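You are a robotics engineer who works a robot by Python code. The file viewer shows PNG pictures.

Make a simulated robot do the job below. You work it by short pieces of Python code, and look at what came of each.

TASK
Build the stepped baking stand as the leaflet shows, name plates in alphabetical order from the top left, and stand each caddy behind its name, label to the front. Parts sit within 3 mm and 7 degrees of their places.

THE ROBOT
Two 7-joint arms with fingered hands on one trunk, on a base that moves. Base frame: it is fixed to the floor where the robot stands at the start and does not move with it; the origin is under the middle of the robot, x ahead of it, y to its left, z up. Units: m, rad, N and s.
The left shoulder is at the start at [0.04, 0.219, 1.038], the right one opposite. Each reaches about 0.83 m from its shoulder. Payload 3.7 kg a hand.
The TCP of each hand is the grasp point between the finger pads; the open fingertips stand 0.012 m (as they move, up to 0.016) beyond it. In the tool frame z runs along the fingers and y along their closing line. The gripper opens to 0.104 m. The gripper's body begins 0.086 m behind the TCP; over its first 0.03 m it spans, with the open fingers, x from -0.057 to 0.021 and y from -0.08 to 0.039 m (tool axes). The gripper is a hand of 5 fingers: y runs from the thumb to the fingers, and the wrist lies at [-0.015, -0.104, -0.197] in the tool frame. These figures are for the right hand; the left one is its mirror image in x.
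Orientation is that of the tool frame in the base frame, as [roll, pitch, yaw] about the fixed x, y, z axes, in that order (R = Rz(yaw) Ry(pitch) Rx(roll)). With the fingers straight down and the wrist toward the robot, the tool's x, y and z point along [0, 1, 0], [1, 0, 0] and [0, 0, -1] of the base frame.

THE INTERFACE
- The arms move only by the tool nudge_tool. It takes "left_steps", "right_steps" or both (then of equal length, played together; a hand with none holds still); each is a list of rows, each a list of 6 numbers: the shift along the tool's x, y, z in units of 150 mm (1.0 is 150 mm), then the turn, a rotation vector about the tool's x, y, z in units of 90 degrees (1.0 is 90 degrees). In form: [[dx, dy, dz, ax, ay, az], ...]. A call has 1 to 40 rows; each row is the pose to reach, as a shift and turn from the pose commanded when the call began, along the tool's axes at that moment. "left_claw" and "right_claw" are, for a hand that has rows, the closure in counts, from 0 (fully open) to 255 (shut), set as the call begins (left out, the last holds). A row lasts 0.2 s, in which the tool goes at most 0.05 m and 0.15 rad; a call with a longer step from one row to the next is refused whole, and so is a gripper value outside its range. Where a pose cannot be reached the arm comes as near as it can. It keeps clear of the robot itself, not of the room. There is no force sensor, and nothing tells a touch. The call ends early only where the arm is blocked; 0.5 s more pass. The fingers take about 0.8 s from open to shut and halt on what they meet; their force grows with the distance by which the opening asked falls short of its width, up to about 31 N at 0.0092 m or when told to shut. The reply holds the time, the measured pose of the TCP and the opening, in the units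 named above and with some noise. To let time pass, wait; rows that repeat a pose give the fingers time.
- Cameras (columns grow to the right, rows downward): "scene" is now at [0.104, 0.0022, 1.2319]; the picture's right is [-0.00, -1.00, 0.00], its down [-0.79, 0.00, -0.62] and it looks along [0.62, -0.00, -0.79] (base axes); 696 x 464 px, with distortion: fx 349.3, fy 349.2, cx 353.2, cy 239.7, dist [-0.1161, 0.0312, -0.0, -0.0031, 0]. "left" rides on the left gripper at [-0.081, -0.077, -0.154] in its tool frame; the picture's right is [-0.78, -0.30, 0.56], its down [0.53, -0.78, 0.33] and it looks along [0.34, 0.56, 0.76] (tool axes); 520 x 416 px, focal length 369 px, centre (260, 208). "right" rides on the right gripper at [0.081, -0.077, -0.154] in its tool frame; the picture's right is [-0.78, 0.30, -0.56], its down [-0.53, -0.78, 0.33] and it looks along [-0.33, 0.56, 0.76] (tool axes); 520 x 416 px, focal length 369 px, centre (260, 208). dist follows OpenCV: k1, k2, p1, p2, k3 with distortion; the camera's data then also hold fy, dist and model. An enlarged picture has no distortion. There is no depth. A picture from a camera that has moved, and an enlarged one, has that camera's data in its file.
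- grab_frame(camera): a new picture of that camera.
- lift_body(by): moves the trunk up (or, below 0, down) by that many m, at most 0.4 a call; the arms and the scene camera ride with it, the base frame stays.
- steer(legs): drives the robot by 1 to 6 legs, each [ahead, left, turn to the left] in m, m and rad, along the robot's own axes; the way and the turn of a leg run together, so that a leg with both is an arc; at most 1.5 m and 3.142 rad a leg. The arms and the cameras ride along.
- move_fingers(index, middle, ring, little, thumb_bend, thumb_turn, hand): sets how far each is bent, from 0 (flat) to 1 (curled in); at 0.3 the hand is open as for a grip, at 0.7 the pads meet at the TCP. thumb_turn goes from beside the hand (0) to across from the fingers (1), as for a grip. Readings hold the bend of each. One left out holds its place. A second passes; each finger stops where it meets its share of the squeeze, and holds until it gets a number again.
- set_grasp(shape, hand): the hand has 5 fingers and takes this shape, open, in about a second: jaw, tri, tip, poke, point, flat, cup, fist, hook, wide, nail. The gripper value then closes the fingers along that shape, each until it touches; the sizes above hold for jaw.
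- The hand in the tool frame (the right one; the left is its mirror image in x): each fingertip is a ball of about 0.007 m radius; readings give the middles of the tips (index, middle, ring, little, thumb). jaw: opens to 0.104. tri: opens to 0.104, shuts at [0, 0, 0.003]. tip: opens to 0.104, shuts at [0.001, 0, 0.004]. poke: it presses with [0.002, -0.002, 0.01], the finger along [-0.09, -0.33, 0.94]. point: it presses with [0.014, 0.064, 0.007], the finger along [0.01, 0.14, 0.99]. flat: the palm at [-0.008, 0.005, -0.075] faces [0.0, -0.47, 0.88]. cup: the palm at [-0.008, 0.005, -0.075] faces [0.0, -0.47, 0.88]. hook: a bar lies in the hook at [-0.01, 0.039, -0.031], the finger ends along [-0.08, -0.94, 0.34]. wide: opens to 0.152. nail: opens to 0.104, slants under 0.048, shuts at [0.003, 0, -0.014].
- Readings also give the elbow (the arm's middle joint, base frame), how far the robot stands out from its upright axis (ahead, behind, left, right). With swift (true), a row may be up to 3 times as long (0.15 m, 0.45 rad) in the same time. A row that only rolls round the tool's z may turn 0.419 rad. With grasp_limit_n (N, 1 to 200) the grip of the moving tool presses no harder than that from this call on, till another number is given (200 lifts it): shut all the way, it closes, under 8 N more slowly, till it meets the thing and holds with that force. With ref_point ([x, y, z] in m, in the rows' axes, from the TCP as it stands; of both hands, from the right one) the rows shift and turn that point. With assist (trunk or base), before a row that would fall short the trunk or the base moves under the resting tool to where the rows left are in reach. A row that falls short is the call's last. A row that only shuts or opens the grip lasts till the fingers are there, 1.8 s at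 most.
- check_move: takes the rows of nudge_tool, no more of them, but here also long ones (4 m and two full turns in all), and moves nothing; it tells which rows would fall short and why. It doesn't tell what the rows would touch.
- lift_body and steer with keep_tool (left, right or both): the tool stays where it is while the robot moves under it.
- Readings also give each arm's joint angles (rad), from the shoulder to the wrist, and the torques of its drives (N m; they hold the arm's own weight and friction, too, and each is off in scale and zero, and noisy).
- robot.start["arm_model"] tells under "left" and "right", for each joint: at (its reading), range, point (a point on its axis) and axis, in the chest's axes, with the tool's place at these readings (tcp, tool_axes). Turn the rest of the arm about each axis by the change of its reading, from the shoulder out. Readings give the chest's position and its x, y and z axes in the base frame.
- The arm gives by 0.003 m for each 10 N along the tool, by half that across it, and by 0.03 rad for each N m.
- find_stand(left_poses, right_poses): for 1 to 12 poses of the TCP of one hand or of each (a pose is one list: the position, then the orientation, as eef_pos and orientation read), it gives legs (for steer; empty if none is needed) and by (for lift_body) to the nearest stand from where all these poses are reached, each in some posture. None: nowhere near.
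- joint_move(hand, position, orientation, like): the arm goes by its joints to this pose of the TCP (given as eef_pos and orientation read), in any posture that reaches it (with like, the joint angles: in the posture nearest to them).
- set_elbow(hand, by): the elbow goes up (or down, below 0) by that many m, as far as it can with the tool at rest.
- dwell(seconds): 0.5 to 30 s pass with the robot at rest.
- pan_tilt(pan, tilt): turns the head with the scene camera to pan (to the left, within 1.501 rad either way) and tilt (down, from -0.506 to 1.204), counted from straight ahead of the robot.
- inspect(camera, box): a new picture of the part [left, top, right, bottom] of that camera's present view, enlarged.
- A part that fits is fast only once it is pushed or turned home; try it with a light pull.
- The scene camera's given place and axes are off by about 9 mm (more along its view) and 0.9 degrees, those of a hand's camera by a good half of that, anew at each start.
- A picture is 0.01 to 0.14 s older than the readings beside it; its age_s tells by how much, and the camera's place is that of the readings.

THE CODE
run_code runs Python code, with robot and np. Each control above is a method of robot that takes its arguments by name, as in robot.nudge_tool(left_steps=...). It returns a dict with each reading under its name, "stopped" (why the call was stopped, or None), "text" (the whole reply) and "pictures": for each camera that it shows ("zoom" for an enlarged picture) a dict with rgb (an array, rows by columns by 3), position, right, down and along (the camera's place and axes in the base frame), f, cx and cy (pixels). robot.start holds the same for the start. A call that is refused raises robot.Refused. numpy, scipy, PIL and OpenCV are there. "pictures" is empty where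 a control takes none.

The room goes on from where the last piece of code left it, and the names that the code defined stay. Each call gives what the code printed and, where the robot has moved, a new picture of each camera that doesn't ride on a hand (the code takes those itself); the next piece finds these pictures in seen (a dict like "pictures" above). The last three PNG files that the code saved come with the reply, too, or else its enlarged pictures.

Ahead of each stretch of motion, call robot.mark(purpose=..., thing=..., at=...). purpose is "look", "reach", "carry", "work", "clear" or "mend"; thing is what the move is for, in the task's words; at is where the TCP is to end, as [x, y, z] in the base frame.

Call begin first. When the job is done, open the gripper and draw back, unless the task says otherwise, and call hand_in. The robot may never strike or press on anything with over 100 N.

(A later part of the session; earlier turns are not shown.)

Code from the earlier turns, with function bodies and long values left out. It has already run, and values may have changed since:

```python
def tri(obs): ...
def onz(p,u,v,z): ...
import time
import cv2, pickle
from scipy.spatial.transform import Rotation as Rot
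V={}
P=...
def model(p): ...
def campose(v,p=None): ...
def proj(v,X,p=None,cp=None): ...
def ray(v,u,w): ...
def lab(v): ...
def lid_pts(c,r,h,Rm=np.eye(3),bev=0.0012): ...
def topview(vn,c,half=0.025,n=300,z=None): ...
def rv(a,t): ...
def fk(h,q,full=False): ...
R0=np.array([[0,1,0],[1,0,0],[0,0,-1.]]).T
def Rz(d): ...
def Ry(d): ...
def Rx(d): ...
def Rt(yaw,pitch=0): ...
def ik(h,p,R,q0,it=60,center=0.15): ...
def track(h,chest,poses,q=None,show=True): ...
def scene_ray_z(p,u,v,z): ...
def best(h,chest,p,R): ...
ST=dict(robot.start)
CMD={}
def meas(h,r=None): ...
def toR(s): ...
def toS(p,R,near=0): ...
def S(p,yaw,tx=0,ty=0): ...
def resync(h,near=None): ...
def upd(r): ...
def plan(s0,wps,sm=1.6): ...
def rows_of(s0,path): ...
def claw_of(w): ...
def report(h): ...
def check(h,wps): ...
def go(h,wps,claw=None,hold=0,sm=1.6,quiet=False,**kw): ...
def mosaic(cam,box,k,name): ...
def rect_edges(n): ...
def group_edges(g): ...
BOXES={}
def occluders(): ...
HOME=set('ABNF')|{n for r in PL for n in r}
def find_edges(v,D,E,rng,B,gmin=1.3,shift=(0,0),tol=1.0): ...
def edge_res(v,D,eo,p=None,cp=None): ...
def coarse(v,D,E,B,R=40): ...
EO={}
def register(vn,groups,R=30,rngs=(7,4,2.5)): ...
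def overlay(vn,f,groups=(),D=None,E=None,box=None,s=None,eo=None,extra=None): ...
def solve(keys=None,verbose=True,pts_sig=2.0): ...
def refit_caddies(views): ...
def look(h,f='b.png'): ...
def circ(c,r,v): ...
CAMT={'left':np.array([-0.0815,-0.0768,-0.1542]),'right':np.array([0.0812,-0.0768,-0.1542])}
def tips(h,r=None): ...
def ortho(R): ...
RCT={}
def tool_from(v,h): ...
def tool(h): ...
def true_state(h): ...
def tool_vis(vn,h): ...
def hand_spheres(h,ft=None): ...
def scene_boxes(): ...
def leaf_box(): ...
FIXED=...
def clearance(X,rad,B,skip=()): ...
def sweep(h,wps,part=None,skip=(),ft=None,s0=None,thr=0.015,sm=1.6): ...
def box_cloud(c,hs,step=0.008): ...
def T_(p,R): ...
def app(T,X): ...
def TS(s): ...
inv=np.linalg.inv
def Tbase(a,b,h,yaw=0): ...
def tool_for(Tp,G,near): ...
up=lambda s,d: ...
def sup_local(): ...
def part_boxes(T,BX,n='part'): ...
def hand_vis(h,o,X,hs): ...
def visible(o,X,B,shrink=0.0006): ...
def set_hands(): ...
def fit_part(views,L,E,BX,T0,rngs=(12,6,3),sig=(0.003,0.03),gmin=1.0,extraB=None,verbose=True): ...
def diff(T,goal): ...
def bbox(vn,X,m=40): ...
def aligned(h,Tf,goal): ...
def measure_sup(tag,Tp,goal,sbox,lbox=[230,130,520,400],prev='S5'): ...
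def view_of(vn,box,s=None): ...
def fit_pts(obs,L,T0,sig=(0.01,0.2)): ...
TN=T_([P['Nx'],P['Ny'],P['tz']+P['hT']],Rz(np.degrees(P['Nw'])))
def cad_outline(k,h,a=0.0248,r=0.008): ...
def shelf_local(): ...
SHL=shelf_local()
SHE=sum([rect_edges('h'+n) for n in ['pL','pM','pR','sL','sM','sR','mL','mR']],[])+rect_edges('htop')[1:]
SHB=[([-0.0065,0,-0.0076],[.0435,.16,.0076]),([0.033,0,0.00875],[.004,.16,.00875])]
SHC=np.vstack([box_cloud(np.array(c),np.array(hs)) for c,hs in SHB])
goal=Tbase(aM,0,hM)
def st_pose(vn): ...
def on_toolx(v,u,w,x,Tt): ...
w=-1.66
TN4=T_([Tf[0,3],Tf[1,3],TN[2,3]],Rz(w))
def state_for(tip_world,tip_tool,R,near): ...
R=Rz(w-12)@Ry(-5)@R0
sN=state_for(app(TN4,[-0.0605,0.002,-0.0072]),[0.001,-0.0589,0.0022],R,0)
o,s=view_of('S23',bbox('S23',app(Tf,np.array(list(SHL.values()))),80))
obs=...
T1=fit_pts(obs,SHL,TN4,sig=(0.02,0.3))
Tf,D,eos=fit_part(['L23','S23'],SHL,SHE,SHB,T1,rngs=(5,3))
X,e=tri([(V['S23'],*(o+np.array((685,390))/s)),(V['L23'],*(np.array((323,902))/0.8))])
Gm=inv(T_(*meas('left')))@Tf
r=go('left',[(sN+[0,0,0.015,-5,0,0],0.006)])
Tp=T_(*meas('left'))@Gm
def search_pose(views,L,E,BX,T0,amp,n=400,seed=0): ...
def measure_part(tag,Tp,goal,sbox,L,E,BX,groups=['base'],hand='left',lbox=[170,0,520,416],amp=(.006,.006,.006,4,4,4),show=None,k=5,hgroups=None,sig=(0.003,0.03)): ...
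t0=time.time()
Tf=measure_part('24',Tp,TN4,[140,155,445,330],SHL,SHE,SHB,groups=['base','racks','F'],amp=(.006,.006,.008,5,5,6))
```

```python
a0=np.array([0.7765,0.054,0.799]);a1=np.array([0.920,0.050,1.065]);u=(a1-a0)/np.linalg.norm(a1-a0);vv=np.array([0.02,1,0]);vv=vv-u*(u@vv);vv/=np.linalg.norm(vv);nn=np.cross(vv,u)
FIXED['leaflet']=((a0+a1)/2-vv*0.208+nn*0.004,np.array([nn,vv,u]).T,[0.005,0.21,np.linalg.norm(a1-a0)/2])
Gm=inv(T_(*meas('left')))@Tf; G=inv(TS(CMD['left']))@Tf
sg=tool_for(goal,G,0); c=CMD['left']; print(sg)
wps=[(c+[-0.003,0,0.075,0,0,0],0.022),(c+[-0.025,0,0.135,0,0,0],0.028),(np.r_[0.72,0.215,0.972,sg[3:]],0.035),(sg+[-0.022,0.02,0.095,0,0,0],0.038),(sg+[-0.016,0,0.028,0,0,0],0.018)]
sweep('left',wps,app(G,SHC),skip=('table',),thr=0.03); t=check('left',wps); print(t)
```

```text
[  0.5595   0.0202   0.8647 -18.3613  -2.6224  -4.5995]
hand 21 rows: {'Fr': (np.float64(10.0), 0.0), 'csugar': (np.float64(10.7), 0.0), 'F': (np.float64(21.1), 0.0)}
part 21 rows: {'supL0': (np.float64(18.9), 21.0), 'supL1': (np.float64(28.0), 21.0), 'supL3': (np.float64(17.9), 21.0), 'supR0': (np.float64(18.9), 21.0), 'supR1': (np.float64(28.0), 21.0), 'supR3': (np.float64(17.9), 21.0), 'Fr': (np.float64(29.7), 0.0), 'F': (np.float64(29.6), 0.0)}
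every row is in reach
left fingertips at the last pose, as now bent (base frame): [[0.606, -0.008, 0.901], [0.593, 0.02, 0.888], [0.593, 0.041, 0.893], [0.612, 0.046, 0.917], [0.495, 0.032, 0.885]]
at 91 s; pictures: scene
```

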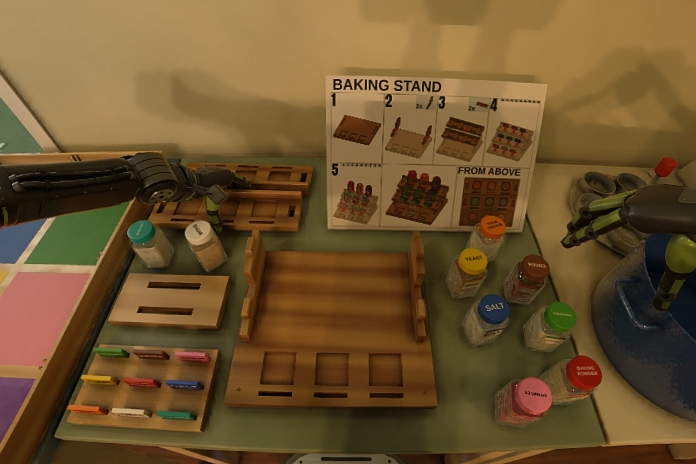

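```python
robot.mark(purpose='carry',thing='near shelf',at=sg[:3].round(4).tolist())
r=go('left',wps,sm=2.0); print(r['left_fingertips'])
Tp=T_(*meas('left'))@Gm; print('by reading',diff(Tp,goal))
Tf=measure_part('25',Tp,goal,[205,225,455,415],SHL,SHE,SHB,groups=['base'],amp=(.006,.006,.008,5,5,6))
print(app(inv(Tf),tips('left')))
```

```text
left t 96.4 meas [  0.5437   0.0198   0.8928 -18.226   -2.4234  -4.425 ] err mm/deg [ 0.2 -0.4  0.1  0.1  0.2  0.2] w 0.1028 q [ 1.68  0.36 -2.02  2.39  0.6  -1.4   1.94] chest [0.1988, 0.0138, 1.1609]
[[-0.007, 0.0683, -0.0022], [0.0158, 0.0464, 0.0091], [0.035, 0.0401, 0.0032], [0.0457, 0.0581, -0.0205], [-0.0038, -0.0497, 0.0035]]
by reading [-15.31  -0.92  29.64   0.27  -0.05  -0.12]
S25 shift [1 0] n 52 med 0.09 off [-0.3 -0.  -0.   0.   0.1 -0.1]
L25 shift [ 3 -2] n 12 med 0.07 off [-0.6  0.4 -0.6  0.9  0.1  0.3]
fit n {'L25': 38, 'S25': 22} med 0.35 d [-1.13  0.07  2.24  0.76 -0.44  0.45] sd [0.16 0.05 0.26 0.11 0.19 0.07]
fit [-15.94  -0.34  28.66   0.71   0.68   0.04] vs expected [-0.63  0.58 -0.99  0.44  0.73  0.16]
[[ 0.0557 -0.0385  0.0108]
 [ 0.043  -0.0108 -0.0033]
 [ 0.0424  0.0097  0.0015]
 [ 0.0606  0.0157  0.0267]
 [-0.0546  0.0001 -0.007 ]]
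at 96 s; pictures: scene, b.png, a.png
```

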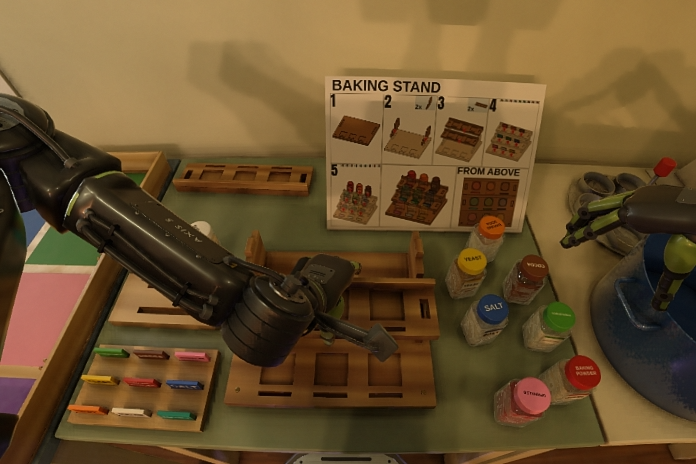

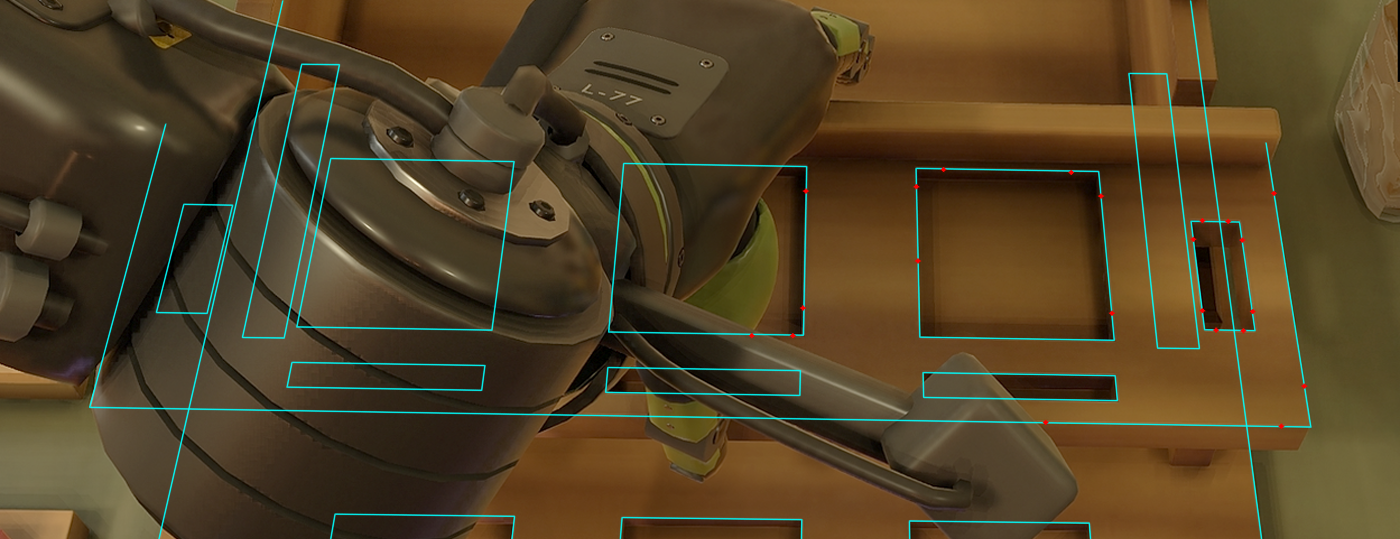

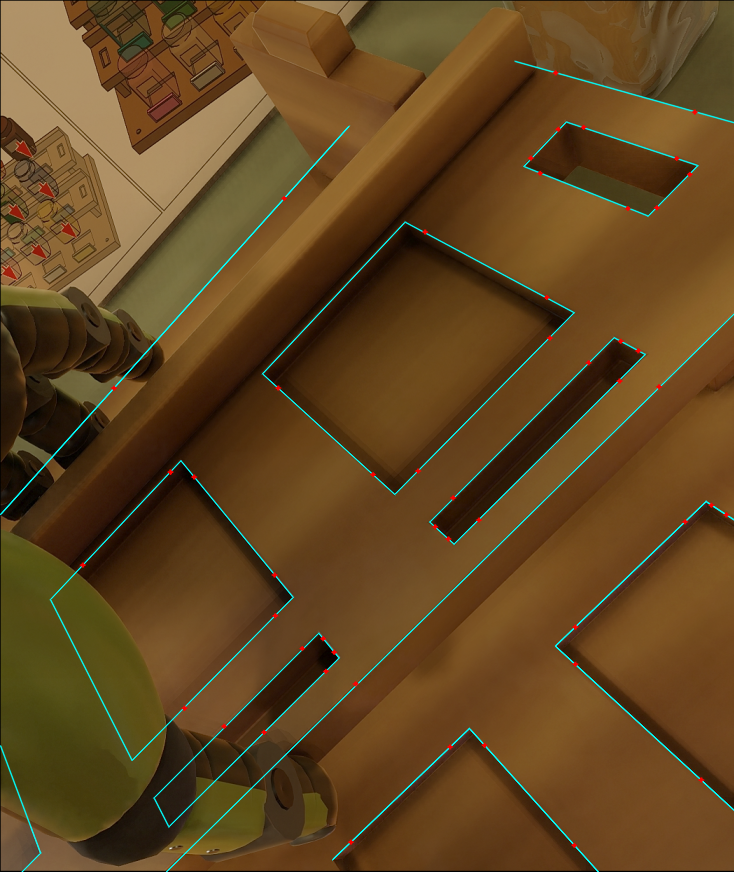

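```python
Gm=inv(T_(*meas('left')))@Tf
sg=aligned('left',Tf,goal); print(sg)
r=go('left',[(sg+[-0.0005,0,0.021,0,0,0],0.008),(up(sg,0.009),0.004)],sm=1.2); print(r['left_joint torques'])
Tp=T_(*meas('left'))@Gm; print('by reading',diff(Tp,goal))
Tf=measure_part('26',Tp,goal,[225,225,455,415],SHL,SHE,SHB,groups=['base'],amp=(.004,.004,.006,3,3,3))
```

```text
[  0.5594   0.0205   0.8641 -18.3886  -3.3328  -5.2732]
left t 98.1 meas [  0.56     0.0205   0.8731 -18.1809  -3.4142  -5.245 ] err mm/deg [ 0.6 -0.  -0.   0.2 -0.1  0. ] w 0.1028 q [ 1.65  0.38 -2.06  2.34  0.52 -1.35  1.93] chest [0.1999, 0.0132, 1.1586]
[12.86, -0.3, 5.74, -0.27, -1.28, -0.43, -0.04]
by reading [ 0.37  0.34  8.86 -0.29 -0.14  0.06]
S26 shift [1 0] n 52 med 0.17 off [-0.2  0.1  0.   0.1 -0.   0.3]
L26 shift [ 2 -1] n 10 med 0.04 off [-0.   0.4 -0.5  1.  -1.6 -0.2]
fit n {'L26': 40, 'S26': 26} med 0.38 d [-0.77  0.08  2.    0.59 -0.88  0.32] sd [0.18 0.05 0.29 0.12 0.18 0.07]
fit [ 0.22  0.12  9.44  0.02 -0.78  0.2 ] vs expected [-0.16 -0.21  0.58  0.3  -0.64  0.13]
at 98 s; pictures: scene, b.png, a.png
```

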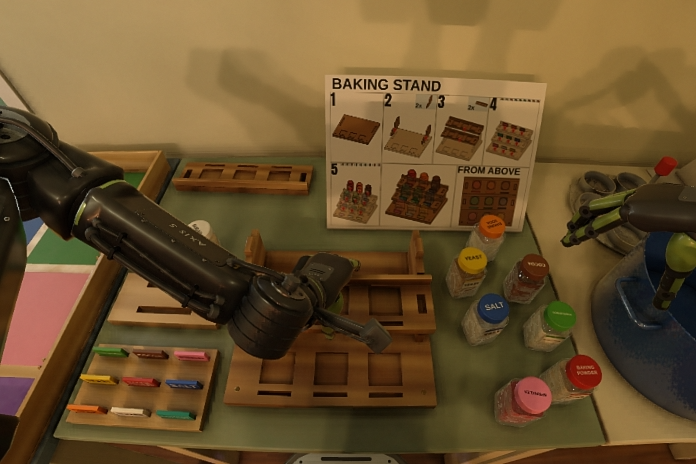

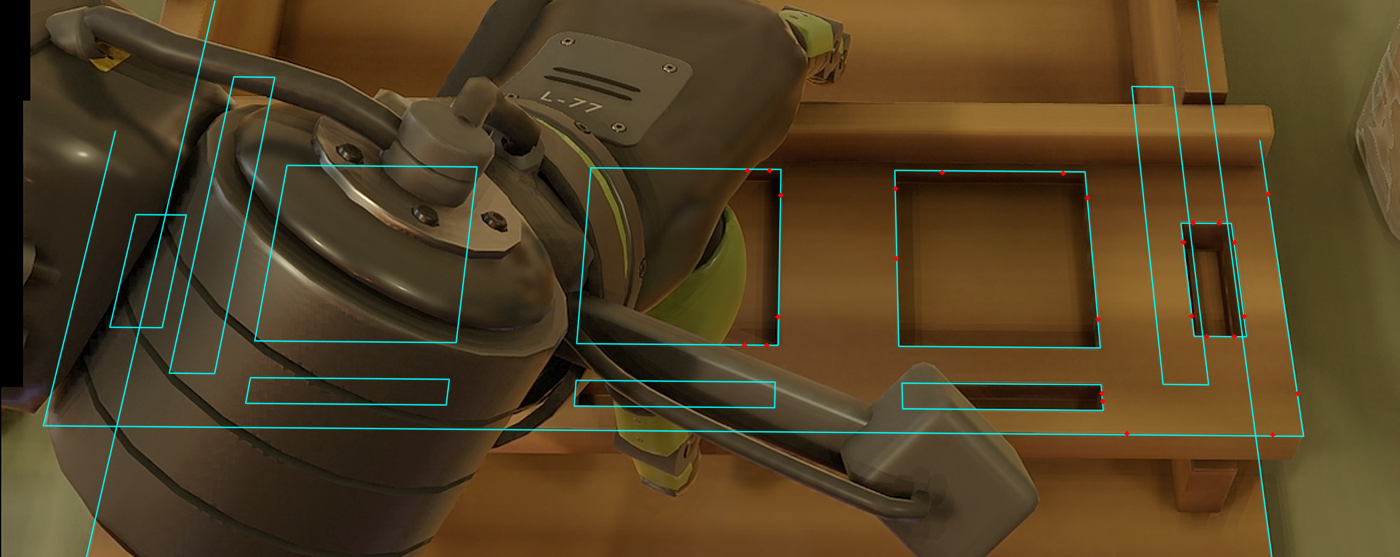

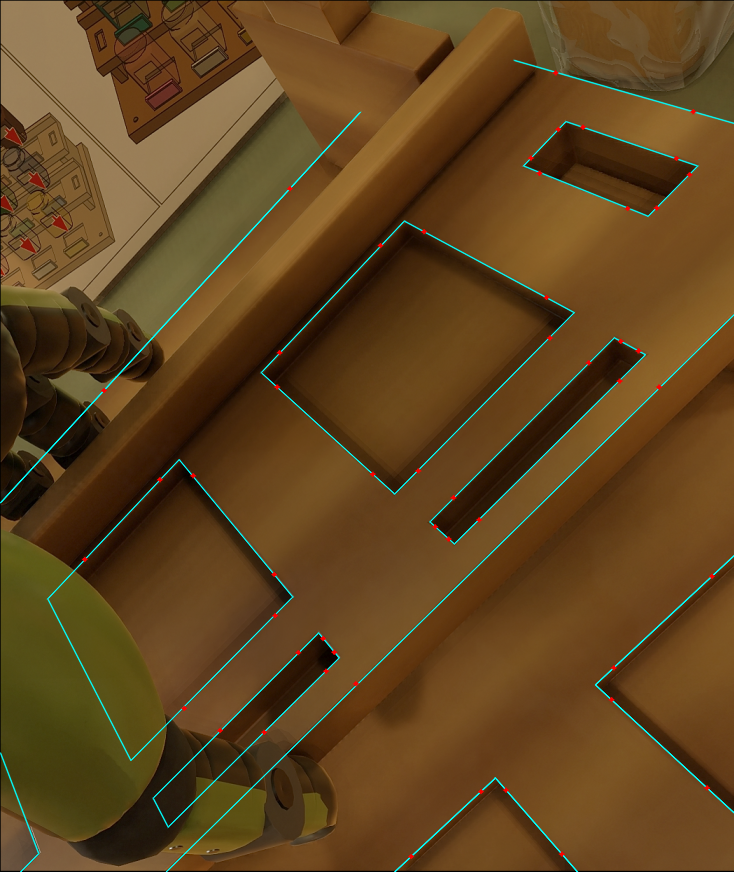

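```python
robot.mark(purpose='work',thing='near shelf',at=sg[:3].round(4).tolist())
r=go('left',[(up(sg,-0.004),0.004)],sm=1.0); print(r['left_joint torques'])
Tp=T_(*meas('left'))@Gm; print('by reading',diff(Tp,goal))
Tf=measure_part('27',goal,goal,[225,225,455,415],SHL,SHE,SHB,groups=['base'],amp=(.003,.003,.004,2,2,2))
```

```text
left t 99.4 meas [  0.5596   0.0205   0.8636 -18.1304  -3.2827  -5.2295] err mm/deg [ 0.2 -0.   3.5  0.3  0.1  0. ] w 0.1028 q [ 1.62  0.38 -2.08  2.32  0.48 -1.35  1.93] chest [0.1991, 0.0136, 1.1585]
[10.28, -1.32, 4.17, -0.27, -0.54, -0.14, -0.02]
by reading [-0.04  0.35 -0.62 -0.16 -0.12  0.12]
S27 shift [1 0] n 52 med 0.15 off [-0.2  0.1  0.   0.   0.1  0.4]
L27 shift [5 4] n 10 med 0.06 off [-0.2  0.2 -0.1  3.9 -2.2 -1.4]
fit n {'L27': 38, 'S27': 24} med 0.32 d [-0.23  0.09  0.77  0.24 -0.93  0.2 ] sd [0.17 0.05 0.27 0.11 0.19 0.07]
fit [ 0.78  0.04  0.22 -0.07  0.06  0.16] vs expected [ 0.78  0.04  0.22 -0.07  0.06  0.16]
at 99 s; pictures: scene, b.png, a.png
```

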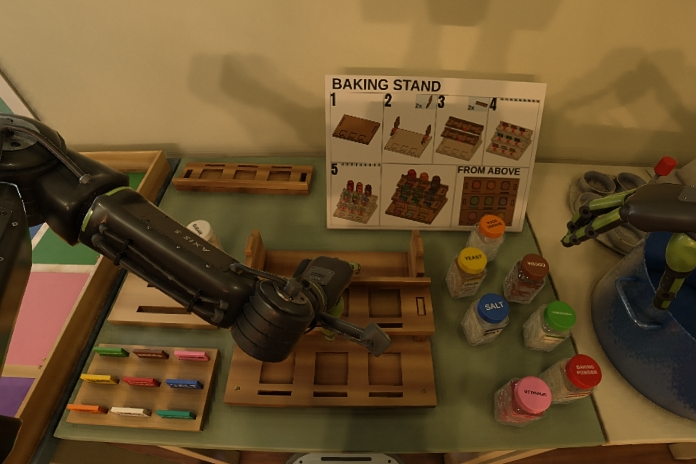

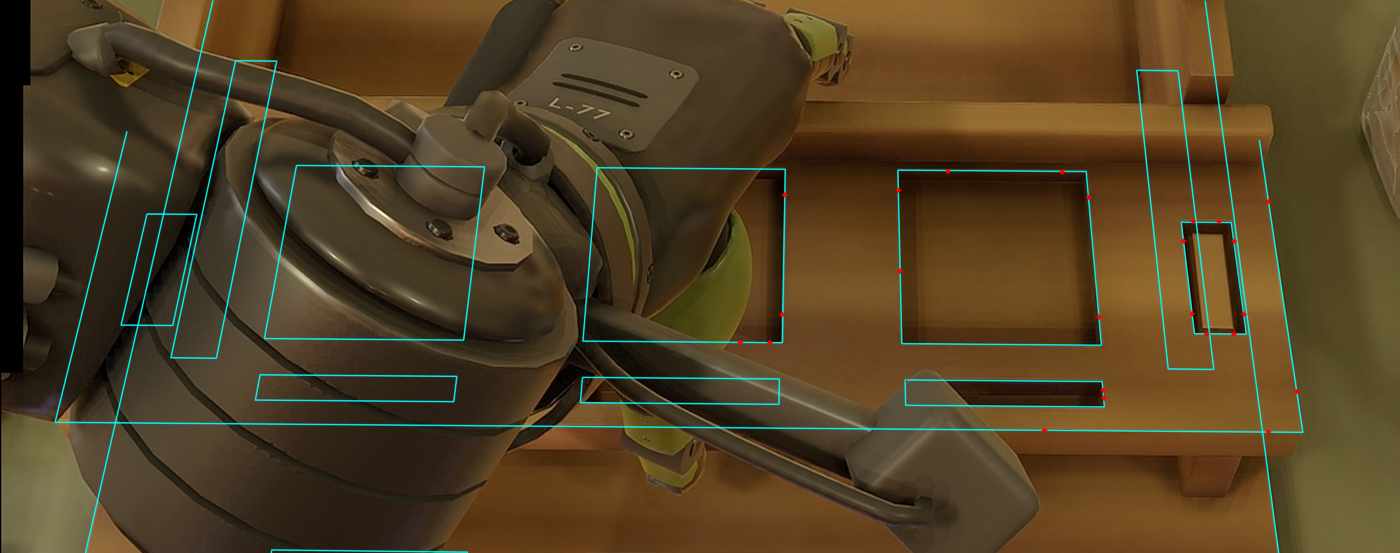

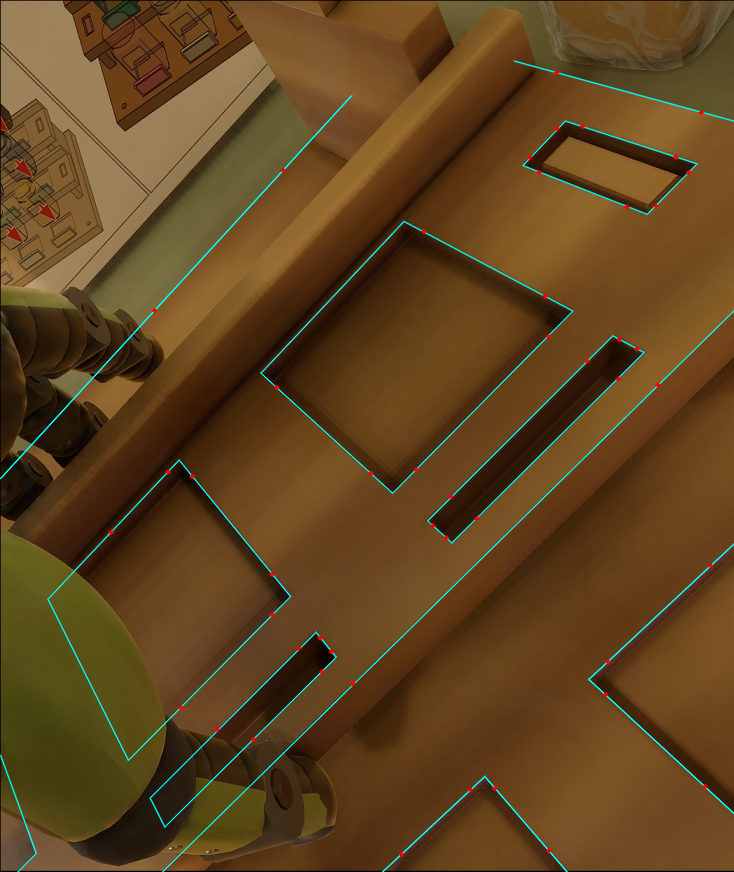

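```python
goalM=goal; aT=P['ta']+0.046-P['ma']; hTop=P['uh2']+P['hT']; goalT=Tbase(aT,0,hTop)
TF=T_([P['Fx'],P['Fy'],P['tz']+P['hT']],Rz(np.degrees(P['Fw']))); wF=np.degrees(P['Fw'])-180
print('wall',[onz(V['S14'],u/1.1,v/1.1,P['tz']).round(3) for u,v in [(800,353),(1150,357),(800,338)]], onz(V['L14'],500/0.8813*0.8813/ (1100/V['L14']['rgb'].shape[0]),125/(1100/V['L14']['rgb'].shape[0]),P['tz']))
def far_grasp(pitch,roll,dyaw):
    R=Rz(wF+dyaw)@Ry(pitch)@Rx(-roll)@R0
    mid_open=np.array([0.020,0.0567,0.002]);   # middle of the open middle and ring tips
    return R,state_for(app(TF,[-0.050-0.007-0.007,0.003,-0.0152+0.0105]),mid_open,R,0)
for pitch,roll,dyaw in [(8,17,-12),(8,10,-12),(4,17,-12)]:
    R,s=far_grasp(pitch,roll,dyaw); print(pitch,roll,dyaw,s)
    ft=np.array([[-0.0081,0.0681,-0.0012],[0.0117,0.0558,0.0046],[0.0281,0.0576,-0.0006],[0.0446,0.0594,-0.0197],[0.0021,-0.0589,0.0022],[0.0158,0.0464,0.0091],[0.035,0.0401,0.0032],[-0.0038,-0.0497,0.0035]])
    print(app(inv(TF)@TS(s),ft)+[0,0,0.0152])
    Gf=inv(TS(s))@TF@T_([0,0,0],Rz(6)); st=tool_for(goalT,Gf,-190); print('place',st)
    for ch in ([0.2,0.014,1.16],[0.25,0.014,1.16],[0.25,-0.03,1.2],[0.28,-0.03,1.2]):
        o=[]
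        for x in (s,st,up(st,0.06)):
            q,e,mg=best('left',np.array(ch),x[:3],toR(x)); o.append(f'e {e:.3f} m {mg:.2f} {q.round(1)}')
        print(ch,' | '.join(o))
```

```text
wall [array([1.017, 0.262, 0.799]), array([1.015, 0.096, 0.799]), array([1.028, 0.264, 0.799])] [1.0164 0.1411 0.7991]
8 17 -12 [  0.9287   0.2495   0.8252 -14.0027 -14.422   11.9631]
[[-0.0712  0.031   0.0201]
 [-0.0613  0.0113  0.0106]
 [-0.0667 -0.0051  0.0105]
 [-0.0747 -0.0253  0.0236]
 [ 0.0509 -0.0039  0.0316]
 [-0.052   0.0067  0.0064]
 [-0.0501 -0.0143  0.0073]
 [ 0.0431  0.0039  0.0308]]
place [   0.6532    0.041     0.9183 -197.2189   13.7281  -12.7534]
[0.2, 0.014, 1.16] e 0.047 m 0.35 [ 1.2  0.3 -0.7  0.4  1.1 -1.1 -0.3] | e 0.000 m 0.11 [ 1.6 -0.1 -1.9  1.1  2.  -1.9 -2.2] | e 0.000 m 0.05 [ 1.8 -0.1 -1.8  1.1  2.1 -2.  -2.2]
[0.25, 0.014, 1.16] e 0.000 m 0.26 [ 1.2  0.3 -0.6  0.3  1.1 -1.1 -0.4] | e 0.000 m 0.19 [ 1.7  0.  -1.9  1.3  2.  -1.8 -2.1] | e 0.000 m 0.13 [ 1.8  0.  -1.8  1.3  2.1 -1.9 -2.1]
[0.25, -0.03, 1.2] e 0.020 m 0.32 [ 1.1  0.3 -0.7  0.4  1.2 -1.1 -0.4] | e 0.000 m 0.24 [ 1.6  0.1 -1.9  1.4  1.9 -1.8 -2.1] | e 0.000 m 0.19 [ 1.7  0.1 -1.9  1.5  2.  -1.8 -2.1]
[0.28, -0.03, 1.2] e 0.000 m 0.46 [ 1.1  0.4 -0.6  0.5  1.2 -1.1 -0.4] | e 0.000 m 0.28 [ 1.6  0.2 -1.9  1.6  1.9 -1.7 -2. ] | e 0.000 m 0.23 [ 1.7  0.2 -1.9  1.6  2.1 -1.8 -2. ]
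8 10 -12 [  0.9282   0.2488   0.823  -14.4992  -7.6052  10.2718]
[[-0.0705  0.0321  0.0169]
 [-0.0612  0.0112  0.0095]
 [-0.0668 -0.005   0.0115]
 [-0.0748 -0.0233  0.0271]
 [ 0.0512 -0.0034  0.0295]
 [-0.0521  0.0059  0.0057]
 [-0.0504 -0.0148  0.0091]
 [ 0.0436  0.0044  0.0279]]
place [   0.6538    0.0417    0.916  -197.7154    7.0169  -10.6823]
[0.2, 0.014, 1.16] e 0.035 m 0.37 [ 1.2  0.3 -0.8  0.4  1.1 -1.  -0.3] | e 0.000 m 0.15 [ 1.6  0.  -1.8  1.1  2.  -1.9 -2.3] | e 0.000 m 0.08 [ 1.7  0.  -1.8  1.1  2.1 -1.9 -2.3]
[0.25, 0.014, 1.16] e 0.000 m 0.50 [ 1.1  0.3 -0.7  0.5  1.  -1.1 -0.2] | e 0.000 m 0.22 [ 1.6  0.1 -1.8  1.4  2.  -1.8 -2.1] | e 0.000 m 0.16 [ 1.8  0.1 -1.8  1.4  2.1 -1.8 -2.1]
[0.25, -0.03, 1.2] e 0.007 m 0.21 [ 1.2  0.3 -0.7  0.2  1.1 -1.  -0.5] | e 0.000 m 0.27 [ 1.6  0.2 -1.8  1.5  1.9 -1.7 -2.2] | e 0.000 m 0.22 [ 1.7  0.2 -1.8  1.5  2.  -1.8 -2.1]
[0.28, -0.03, 1.2] e 0.000 m 0.64 [ 1.   0.4 -0.7  0.7  1.1 -1.1 -0.3] | e 0.000 m 0.31 [ 1.6  0.2 -1.8  1.6  1.9 -1.7 -2.1] | e 0.000 m 0.26 [ 1.7  0.2 -1.8  1.6  2.1 -1.8 -2. ]
4 17 -12 [  0.9278   0.2497   0.8214 -14.6022 -15.4005   8.2069]
[[-0.0705  0.0309  0.021 ]
 [-0.0613  0.0113  0.0105]
 [-0.0667 -0.0051  0.0106]
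 [-0.0738 -0.0255  0.0238]
 [ 0.052  -0.0041  0.0236]
 [-0.0523  0.0067  0.0057]
 [-0.0503 -0.0142  0.0061]
 [ 0.0443  0.0037  0.0234]]
place [   0.6541    0.0407    0.9144 -197.8184   14.9158   -9.058 ]
[0.2, 0.014, 1.16] e 0.037 m 0.35 [ 1.2  0.3 -0.7  0.4  1.2 -1.  -0.3] | e 0.000 m 0.05 [ 1.6 -0.1 -1.9  0.9  2.  -2.  -2.3] | e 0.002 m 0.00 [ 1.7 -0.1 -1.9  1.   2.1 -2.  -2.3]
[0.25, 0.014, 1.16] e 0.000 m 0.50 [ 1.1  0.3 -0.6  0.5  1.2 -1.  -0.3] | e 0.000 m 0.13 [ 1.6 -0.  -1.9  1.2  2.  -1.9 -2.1] | e 0.000 m 0.08 [ 1.8 -0.  -1.8  1.3  2.2 -1.9 -2.1]
[0.25, -0.03, 1.2] e 0.012 m 0.29 [ 1.1  0.3 -0.6  0.3  1.3 -1.  -0.5] | e 0.000 m 0.19 [ 1.6  0.1 -1.9  1.3  2.  -1.8 -2.1] | e 0.000 m 0.14 [ 1.7  0.1 -1.9  1.4  2.1 -1.9 -2.1]
[0.28, -0.03, 1.2] e 0.000 m 0.60 [ 0.9  0.3 -0.   0.6  0.7 -1.2 -0.5] | e 0.000 m 0.23 [ 1.6  0.1 -1.9  1.5  2.  -1.8 -2. ] | e 0.000 m 0.19 [ 1.7  0.1 -1.9  1.5  2.1 -1.8 -2. ]
at 99 s; pictures: none, as the robot has not moved
```

```python
H,W=V['L3']['rgb'].shape[:2]; s=min(3,1400/W,1100/H)
for u in [(5,160),(135,330),(145,270),(165,305)]:
    o,d=ray(V['L3'],u[0]/s,u[1]/s); print('column',o+d*(0.015-o[1])/d[1])
print('table edge',onz(V['S0'],50+600,950+560,P['tz']))
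robot.mark(purpose='clear',thing='near shelf',at=[sg[0],sg[1],0.97])
go('left',[(up(sg,-0.0005),0.006)],sm=0.3,quiet=True)
r=upd(robot.move_fingers(hand='left',middle=0.31,ring=0.31,thumb_bend=0.30)); print(r['left_fingertips'])
BOXES.update(part_boxes(goalM,SHB,'shM'))
print(app(inv(goalM),tips('left')))
R,sF=far_grasp(3,14,-12)
wps=[(up(sg,0.06),0.022),(np.r_[0.62,0.12,0.99,sF[3],sF[4]*0.5,sF[5]*0.3],0.045),(np.r_[sF[0]-0.085,sF[1]-0.005,0.93,sF[3:]],0.048)]
sweep('left',wps,thr=0.025); print(check('left',wps))
```

```text
column [-0.4414  0.015   0.3431]
column [-0.2657  0.015   0.16  ]
column [-0.4654  0.015   0.0396]
column [-0.4054  0.015   0.0203]
table edge [0.36   0.3125 0.7991]
[[-0.0069, 0.0688, -0.0012], [0.0117, 0.0574, 0.0042], [0.0277, 0.0576, 0.0002], [0.0441, 0.0591, -0.0191], [0.0064, -0.0596, 0.0013]]
[[ 0.0561 -0.038   0.0096]
 [ 0.0515 -0.0171  0.0026]
 [ 0.0562 -0.0018  0.0062]
 [ 0.0609  0.0145  0.0252]
 [-0.0613  0.0134 -0.0065]]
hand 13 rows: {'shM0': (np.float64(3.2), 0.0), 'shM1': (np.float64(6.0), 0.0)}
every row is in reach
left fingertips at the last pose, as now bent (base frame): [[0.908, 0.22, 0.93], [0.9, 0.24, 0.92], [0.905, 0.255, 0.92], [0.913, 0.275, 0.936], [0.787, 0.265, 0.931]]
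at 102 s; pictures: scene
```

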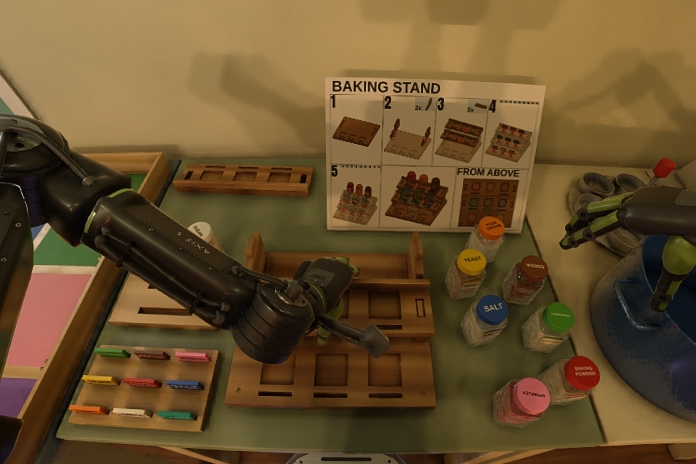

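```python
robot.mark(purpose='reach',thing='far shelf',at=sF[:3].round(4).tolist())
go('left',wps)
t0=ST['clock']; p0={h:meas(h)[0] for h in CMD}
r=upd(robot.steer(legs=[[0.07,0,0]])); print(r['clock']-t0,r['robot x, y, heading'],r['chest position'],r['stands out'])
for h in CMD: resync(h); print(h,meas(h)[0]-p0[h])
set_hands(); mosaic('scene',[120,130,470,440],5,'S28'); mosaic('left',[170,0,520,416],3,'L28')
register('S28',['base','racks','F'],R=25); register('L28',['F'],R=25)
print(toS(*tool_vis('L28','left')),CMD['left'])
T,D,eos=fit_part(['S28'],SHL,SHE,SHB,goalM,rngs=(6,3),extraB={k:(np.zeros(3),0.,[1e-3]*3) for k in ('shM0','shM1')},sig=(0.002,0.01)); print('lower shelf',diff(T,goalM))
overlay('L28','a.png',['F'],extra=[circ(c,0.007,V['L28']) for c in tips('left')],s=0.8); overlay('S28','b.png',D=dict(D,**model(P)),E=SHE+group_edges('F')+group_edges('base'),eo=eos['S28'])
```

```text
left t 104.8 meas [  0.8415   0.2436   0.9318 -14.7618 -12.7857   6.5968] err mm/deg [-1.  -0.8  1.8  0.1 -0.   0.1] w 0.113 q [ 1.64  0.71 -1.84  1.13  1.88 -0.77  0.15] chest [0.1998, 0.0149, 1.1618]
1.6000000000000085 [0.2698, 0.0159, -0.004] [0.2713, 0.013, 1.162] [0.726, 0.344, 0.48, 0.601]
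left [ 0.0724 -0.0011 -0.0016]
right [ 0.0713 -0.0004 -0.0005]
S28 shift [0 1] n 94 med 0.19 off [-0.5 -0.6  0.5 -0.3  0.4 -0.1]
L28 shift [5 1] n 44 med 0.2 off [-0.5  0.5  0.9  2.4 -1.   0.4]
[  0.913    0.2439   0.93   -14.6884 -12.7919   6.5834] [  0.9139   0.2425   0.9302 -14.7618 -12.7857   6.5968]
fit n {'S28': 70} med 0.16 d [ 0.36  0.    0.95 -0.03 -0.01  0.01] sd [0.12 0.07 0.27 0.14 0.36 0.06]
lower shelf [ 0.36 -0.    0.95 -0.03 -0.01  0.01]
at 106 s; pictures: scene, a.png, b.png
```

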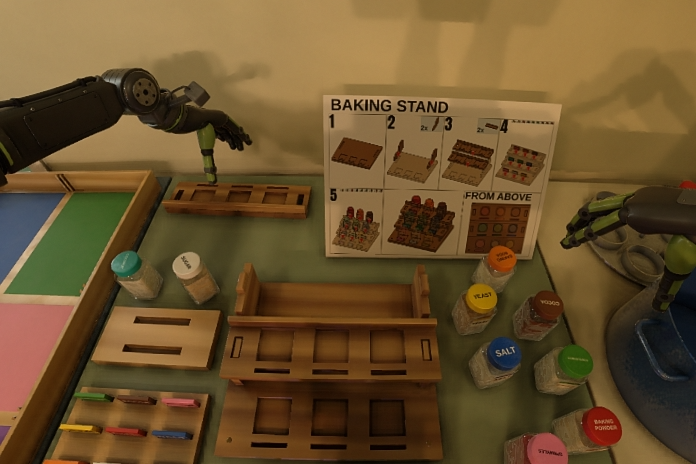

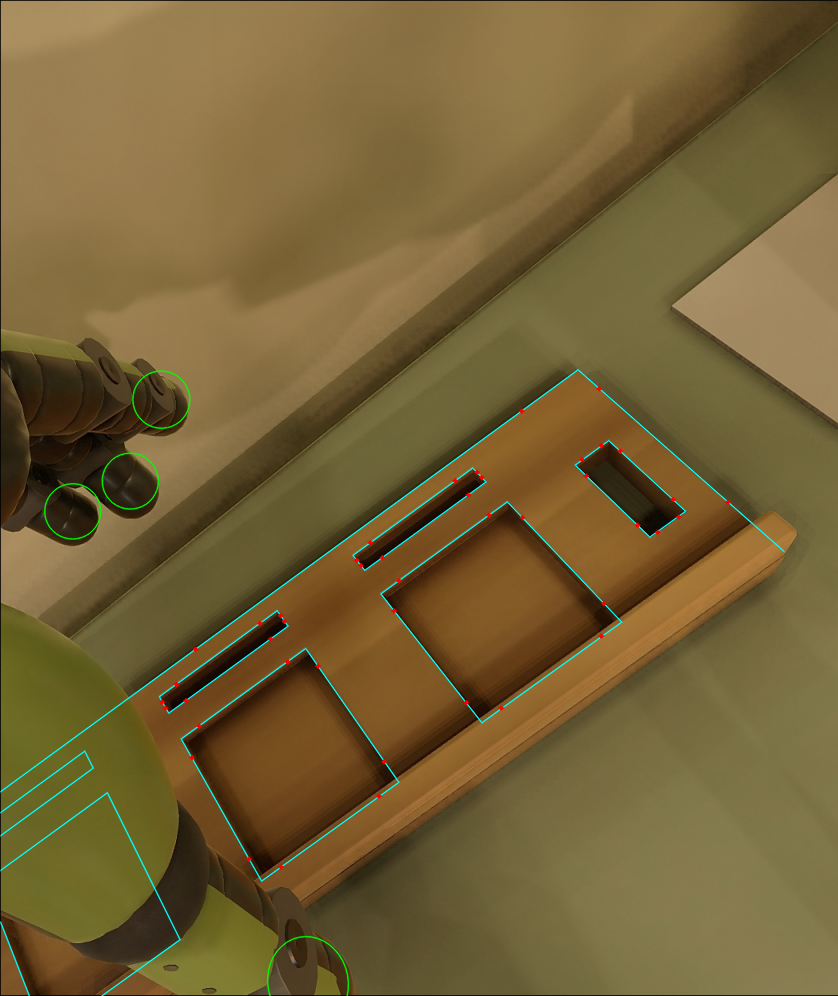

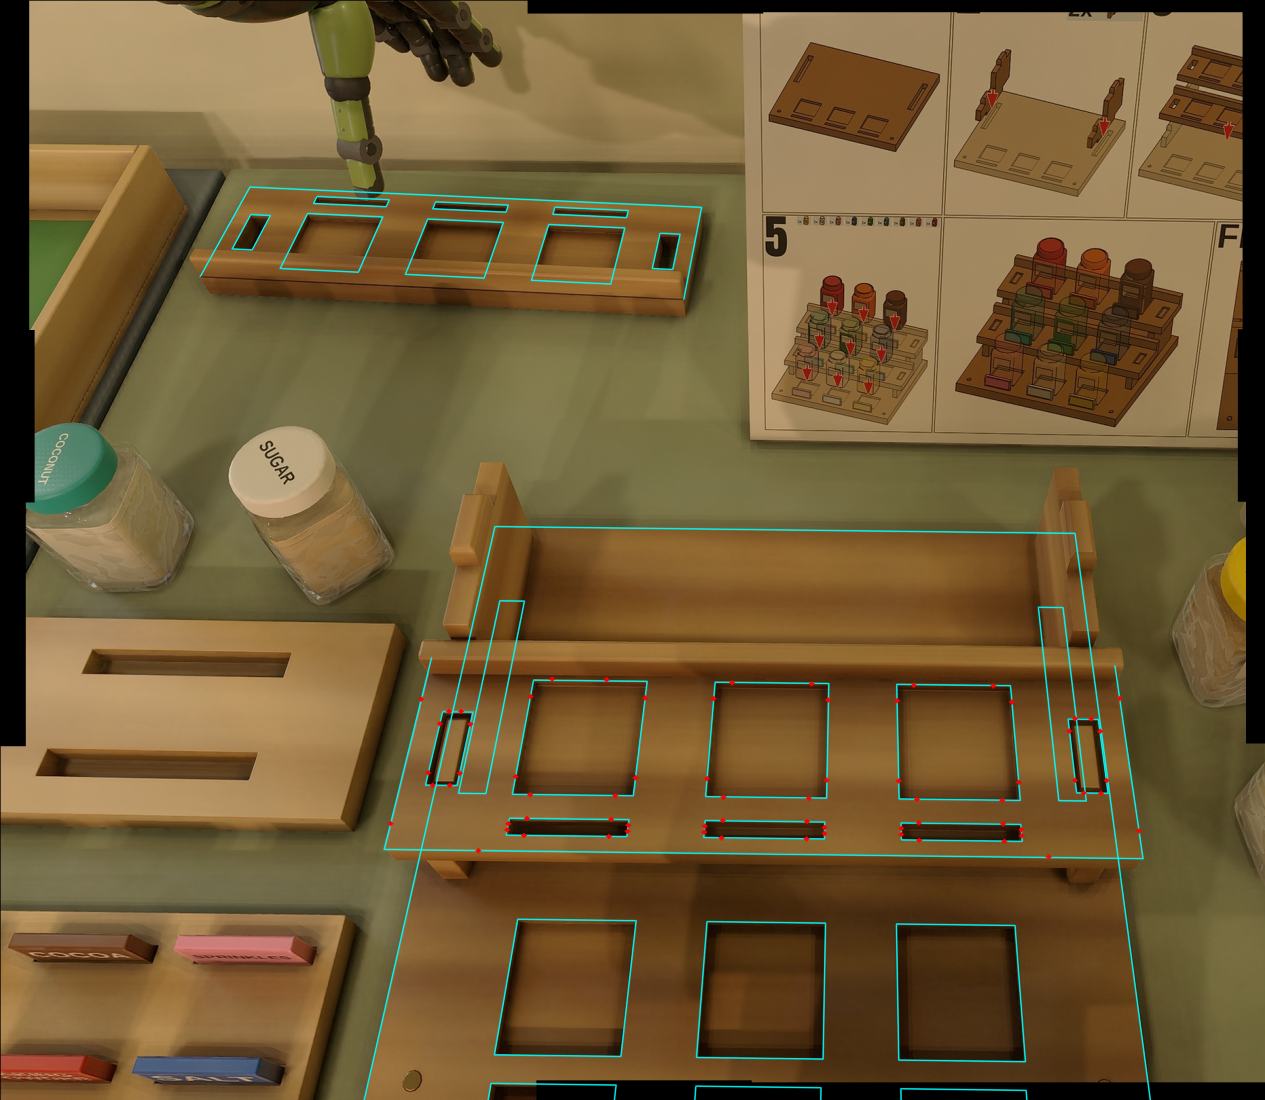

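```python
EO.pop('L28');EO.pop('S28')
FIXED['wall']=(np.array([1.076,0,1.0]),0.,[.05,1,1])
wps=[(up(sF,0.05),0.03),(sF,0.014)]
sweep('left',wps,thr=0.02); t=check('left',wps); print(t[:100])
if t.startswith('every'):
    r=go('left',wps); X=app(inv(TF),tips('left'))+[0,0,0.0152]; print(X,r['left_joint torques'])
```

```text
hand 8 rows: {'Fr': (np.float64(6.6), 7.3), 'table': (np.float64(2.9), 8.0), 'F': (np.float64(5.7), 7.0), 'wall': (np.float64(15.6), 5.0)}
every row is in reach
left fingertips at the last pose, as now bent (base frame): [[0.99, 0.225, 0.8
left t 108.3 meas [  0.9264   0.2501   0.8211 -14.7618 -12.7857   6.5968] err mm/deg [-1.1  0.7  1.7  0.1 -0.   0.1] w 0.113 q [ 1.4   0.6  -1.79  0.88  1.97 -0.65 -0.08] chest [0.2706, 0.0133, 1.1581]
[[-0.0699  0.0297  0.0211]
 [-0.0621  0.0113  0.0122]
 [-0.0654 -0.0052  0.0119]
 [-0.0719 -0.0249  0.0265]
 [ 0.0533 -0.0089  0.0223]] [17.12, 0.13, 5.56, -1.1, 0.11, 0.76, -0.01]
at 108 s; pictures: scene
```

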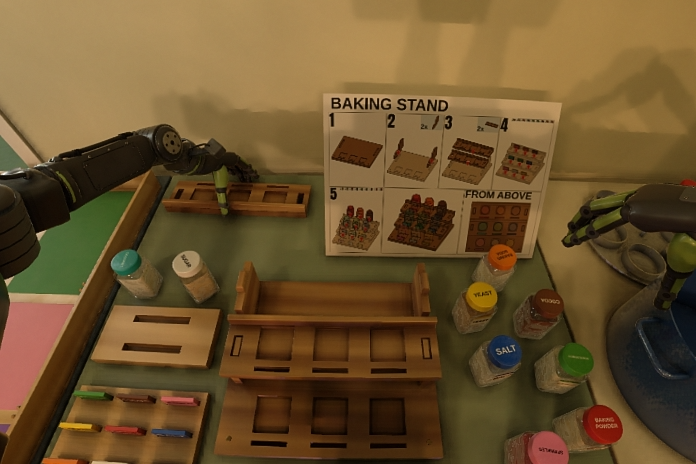

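```python
sF[2]-=0.002; sF[0]+=0.0005
r=go('left',[(sF,0.006)],sm=0.5); print(app(inv(TF),tips('left'))+[0,0,0.0152])
r=upd(robot.move_fingers(hand='left',middle=0.7,ring=0.7,thumb_bend=0.7)); print(r['clock'],r['left_bend'],r['left_fingertips'],r['left_joint torques'])
HOME.discard('F'); BOXES.update(part_boxes(goalM,SHB,'shM'))
SB2=[140,150,450,400]
Tf=measure_part('29',TF@T_([0,0,0],Rz(3)),TF,SB2,SHL,SHE,SHB,groups=['base','racks'],hgroups=[],amp=(.008,.008,.004,3,3,7),k=4)
print(app(inv(Tf),tips('left')))
```

```text
left t 108.9 meas [  0.9255   0.2502   0.819  -14.7759 -12.756    6.7086] err mm/deg [-2.5  0.8  1.6  0.1 -0.   0.2] w 0.113 q [ 1.4   0.6  -1.79  0.88  1.97 -0.65 -0.08] chest [0.2706, 0.0132, 1.1581]
[[-0.069   0.0297  0.0188]
 [-0.0612  0.0113  0.01  ]
 [-0.0644 -0.0053  0.0097]
 [-0.071  -0.0249  0.0243]
 [ 0.0541 -0.009   0.0203]]
110.0 [0.23, 0.31, 0.36, 0.28, 0.34, 0.97] [[-0.0069, 0.0688, -0.0012], [0.0176, 0.0558, 0.0059], [0.0373, 0.0496, 0.0018], [0.0462, 0.0593, -0.0198], [-0.0027, -0.041, 0.0058]] [14.18, 0.87, 4.2, -0.87, 0.32, 0.28, 0.32]
S29 shift [1 0] n 28 med 0.23 off [-1.7 -0.8  0.3 -1.2  1.8 -1.5]
no registration ValueError('operands could not be broadcast together with sh
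fit n {'L29': 34, 'S29': 46} med 0.62 d [ 0.2   0.11  0.01 -0.08  0.99  0.03] sd [0.22 0.12 0.2  0.09 0.32 0.1 ]
fit [ 6.54 -6.03  0.28  0.2   0.49  3.32] vs expected [ 6.54 -6.03  0.28  0.19  0.5   0.32]
[[-0.0617  0.0279  0.0069]
 [-0.0548  0.0029 -0.0054]
 [-0.0543 -0.0181 -0.0059]
 [-0.068  -0.0285  0.0127]
 [ 0.0435 -0.0044  0.0027]]
at 110 s; pictures: scene, b.png, a.png
```

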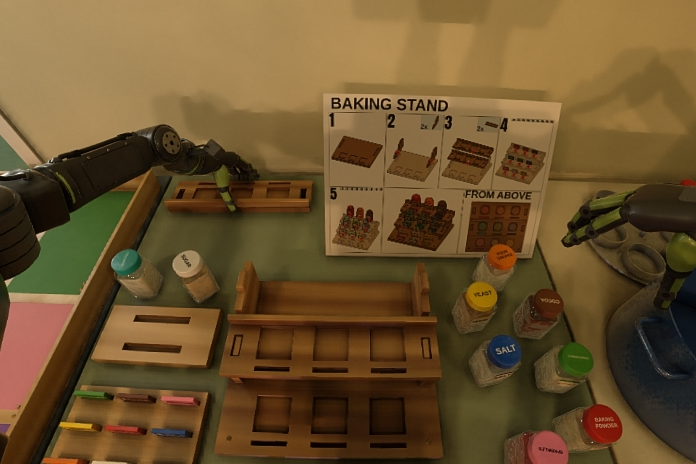

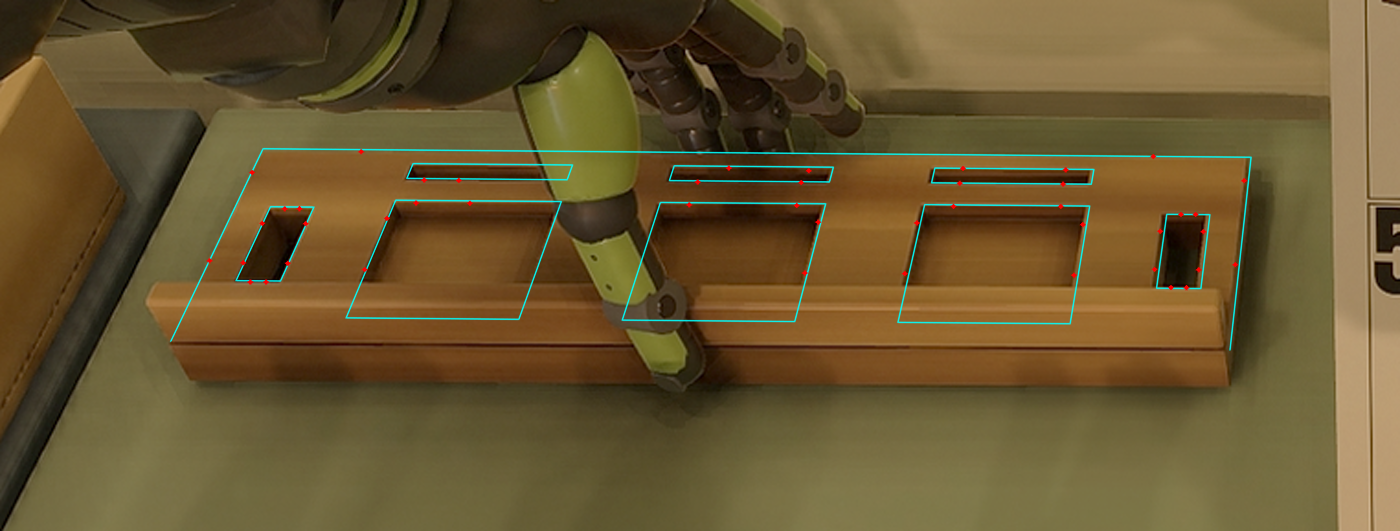

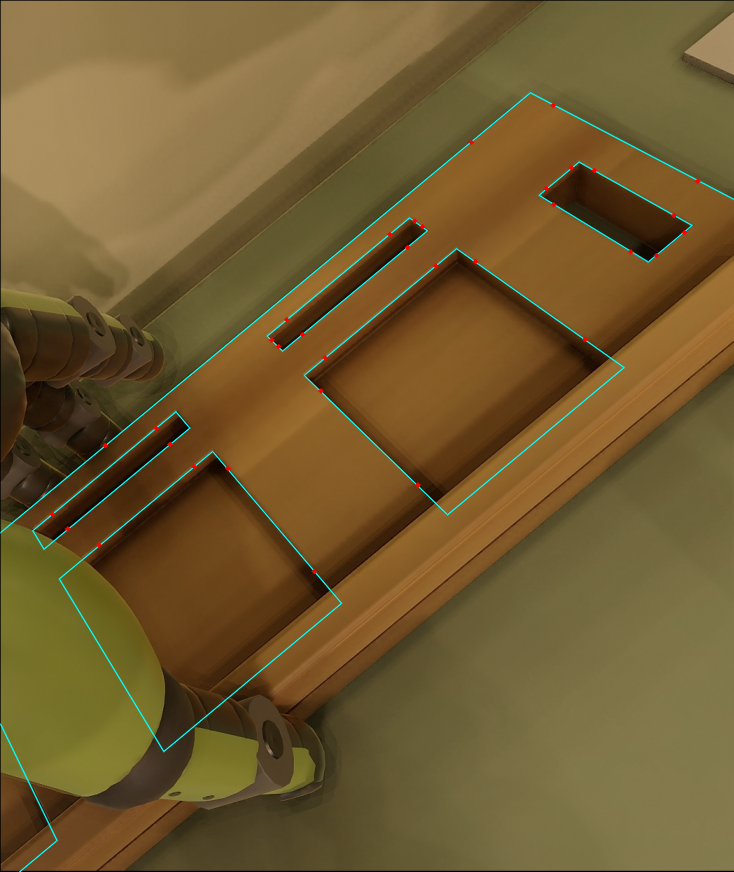

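```python
Gm=inv(T_(*meas('left')))@Tf; TF1=Tf
robot.mark(purpose='carry',thing='far shelf',at=tool_for(goalT,Gm,-190)[:3].round(4).tolist())
r=go('left',[(sF+[-0.002,0,0.02,0,0,0],0.007)]); print(r['left_fingertips'],r['left_joint torques'])
Tp=T_(*meas('left'))@Gm; print('by reading',diff(Tp,TF1))
Tf=measure_part('30',Tp,TF1,SB2,SHL,SHE,SHB,groups=['base','racks'],hgroups=[],amp=(.006,.006,.008,6,6,6),k=4)
print(app(inv(Tf),tips('left')))
```

```text
left t 112.1 meas [  0.9245   0.25     0.8372 -14.8245 -12.7088   6.6509] err mm/deg [-1.5  0.6 -0.2  0.   0.   0.1] w 0.0916 q [ 1.44  0.63 -1.8   0.94  1.93 -0.67 -0.02] chest [0.2695, 0.0144, 1.1577]
[[-0.0069, 0.0688, -0.0012], [0.0189, 0.0567, 0.0056], [0.0385, 0.0498, 0.0017], [0.0477, 0.0575, -0.0198], [-0.0074, -0.0374, 0.0055]] [19.28, 0.04, 6.85, -1.5, 0.23, 0.93, 0.05]
by reading [-2.42 -0.49 16.16 -0.08  0.83  0.5 ]
S30 shift [1 0] n 28 med 0.22 off [-1.7 -1.   0.3 -1.5  1.8 -1.3]
no registration ValueError('operands could not be broadcast together with sh
fit n {'L30': 34, 'S30': 42} med 0.51 d [ 0.06  0.16 -0.04 -0.07  0.57  0.01] sd [0.21 0.1  0.21 0.09 0.31 0.1 ]
fit [-0.88 -2.73 15.86 -2.11  2.81  5.53] vs expected [ 1.54 -2.25 -0.29 -2.01  1.98  5.05]
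[[-0.0574  0.031   0.0082]
 [-0.0545  0.0042 -0.0033]
 [-0.0551 -0.0169 -0.0032]
 [-0.0672 -0.0264  0.016 ]
 [ 0.0426 -0.005   0.0028]]
at 112 s; pictures: scene, b.png, a.png
```

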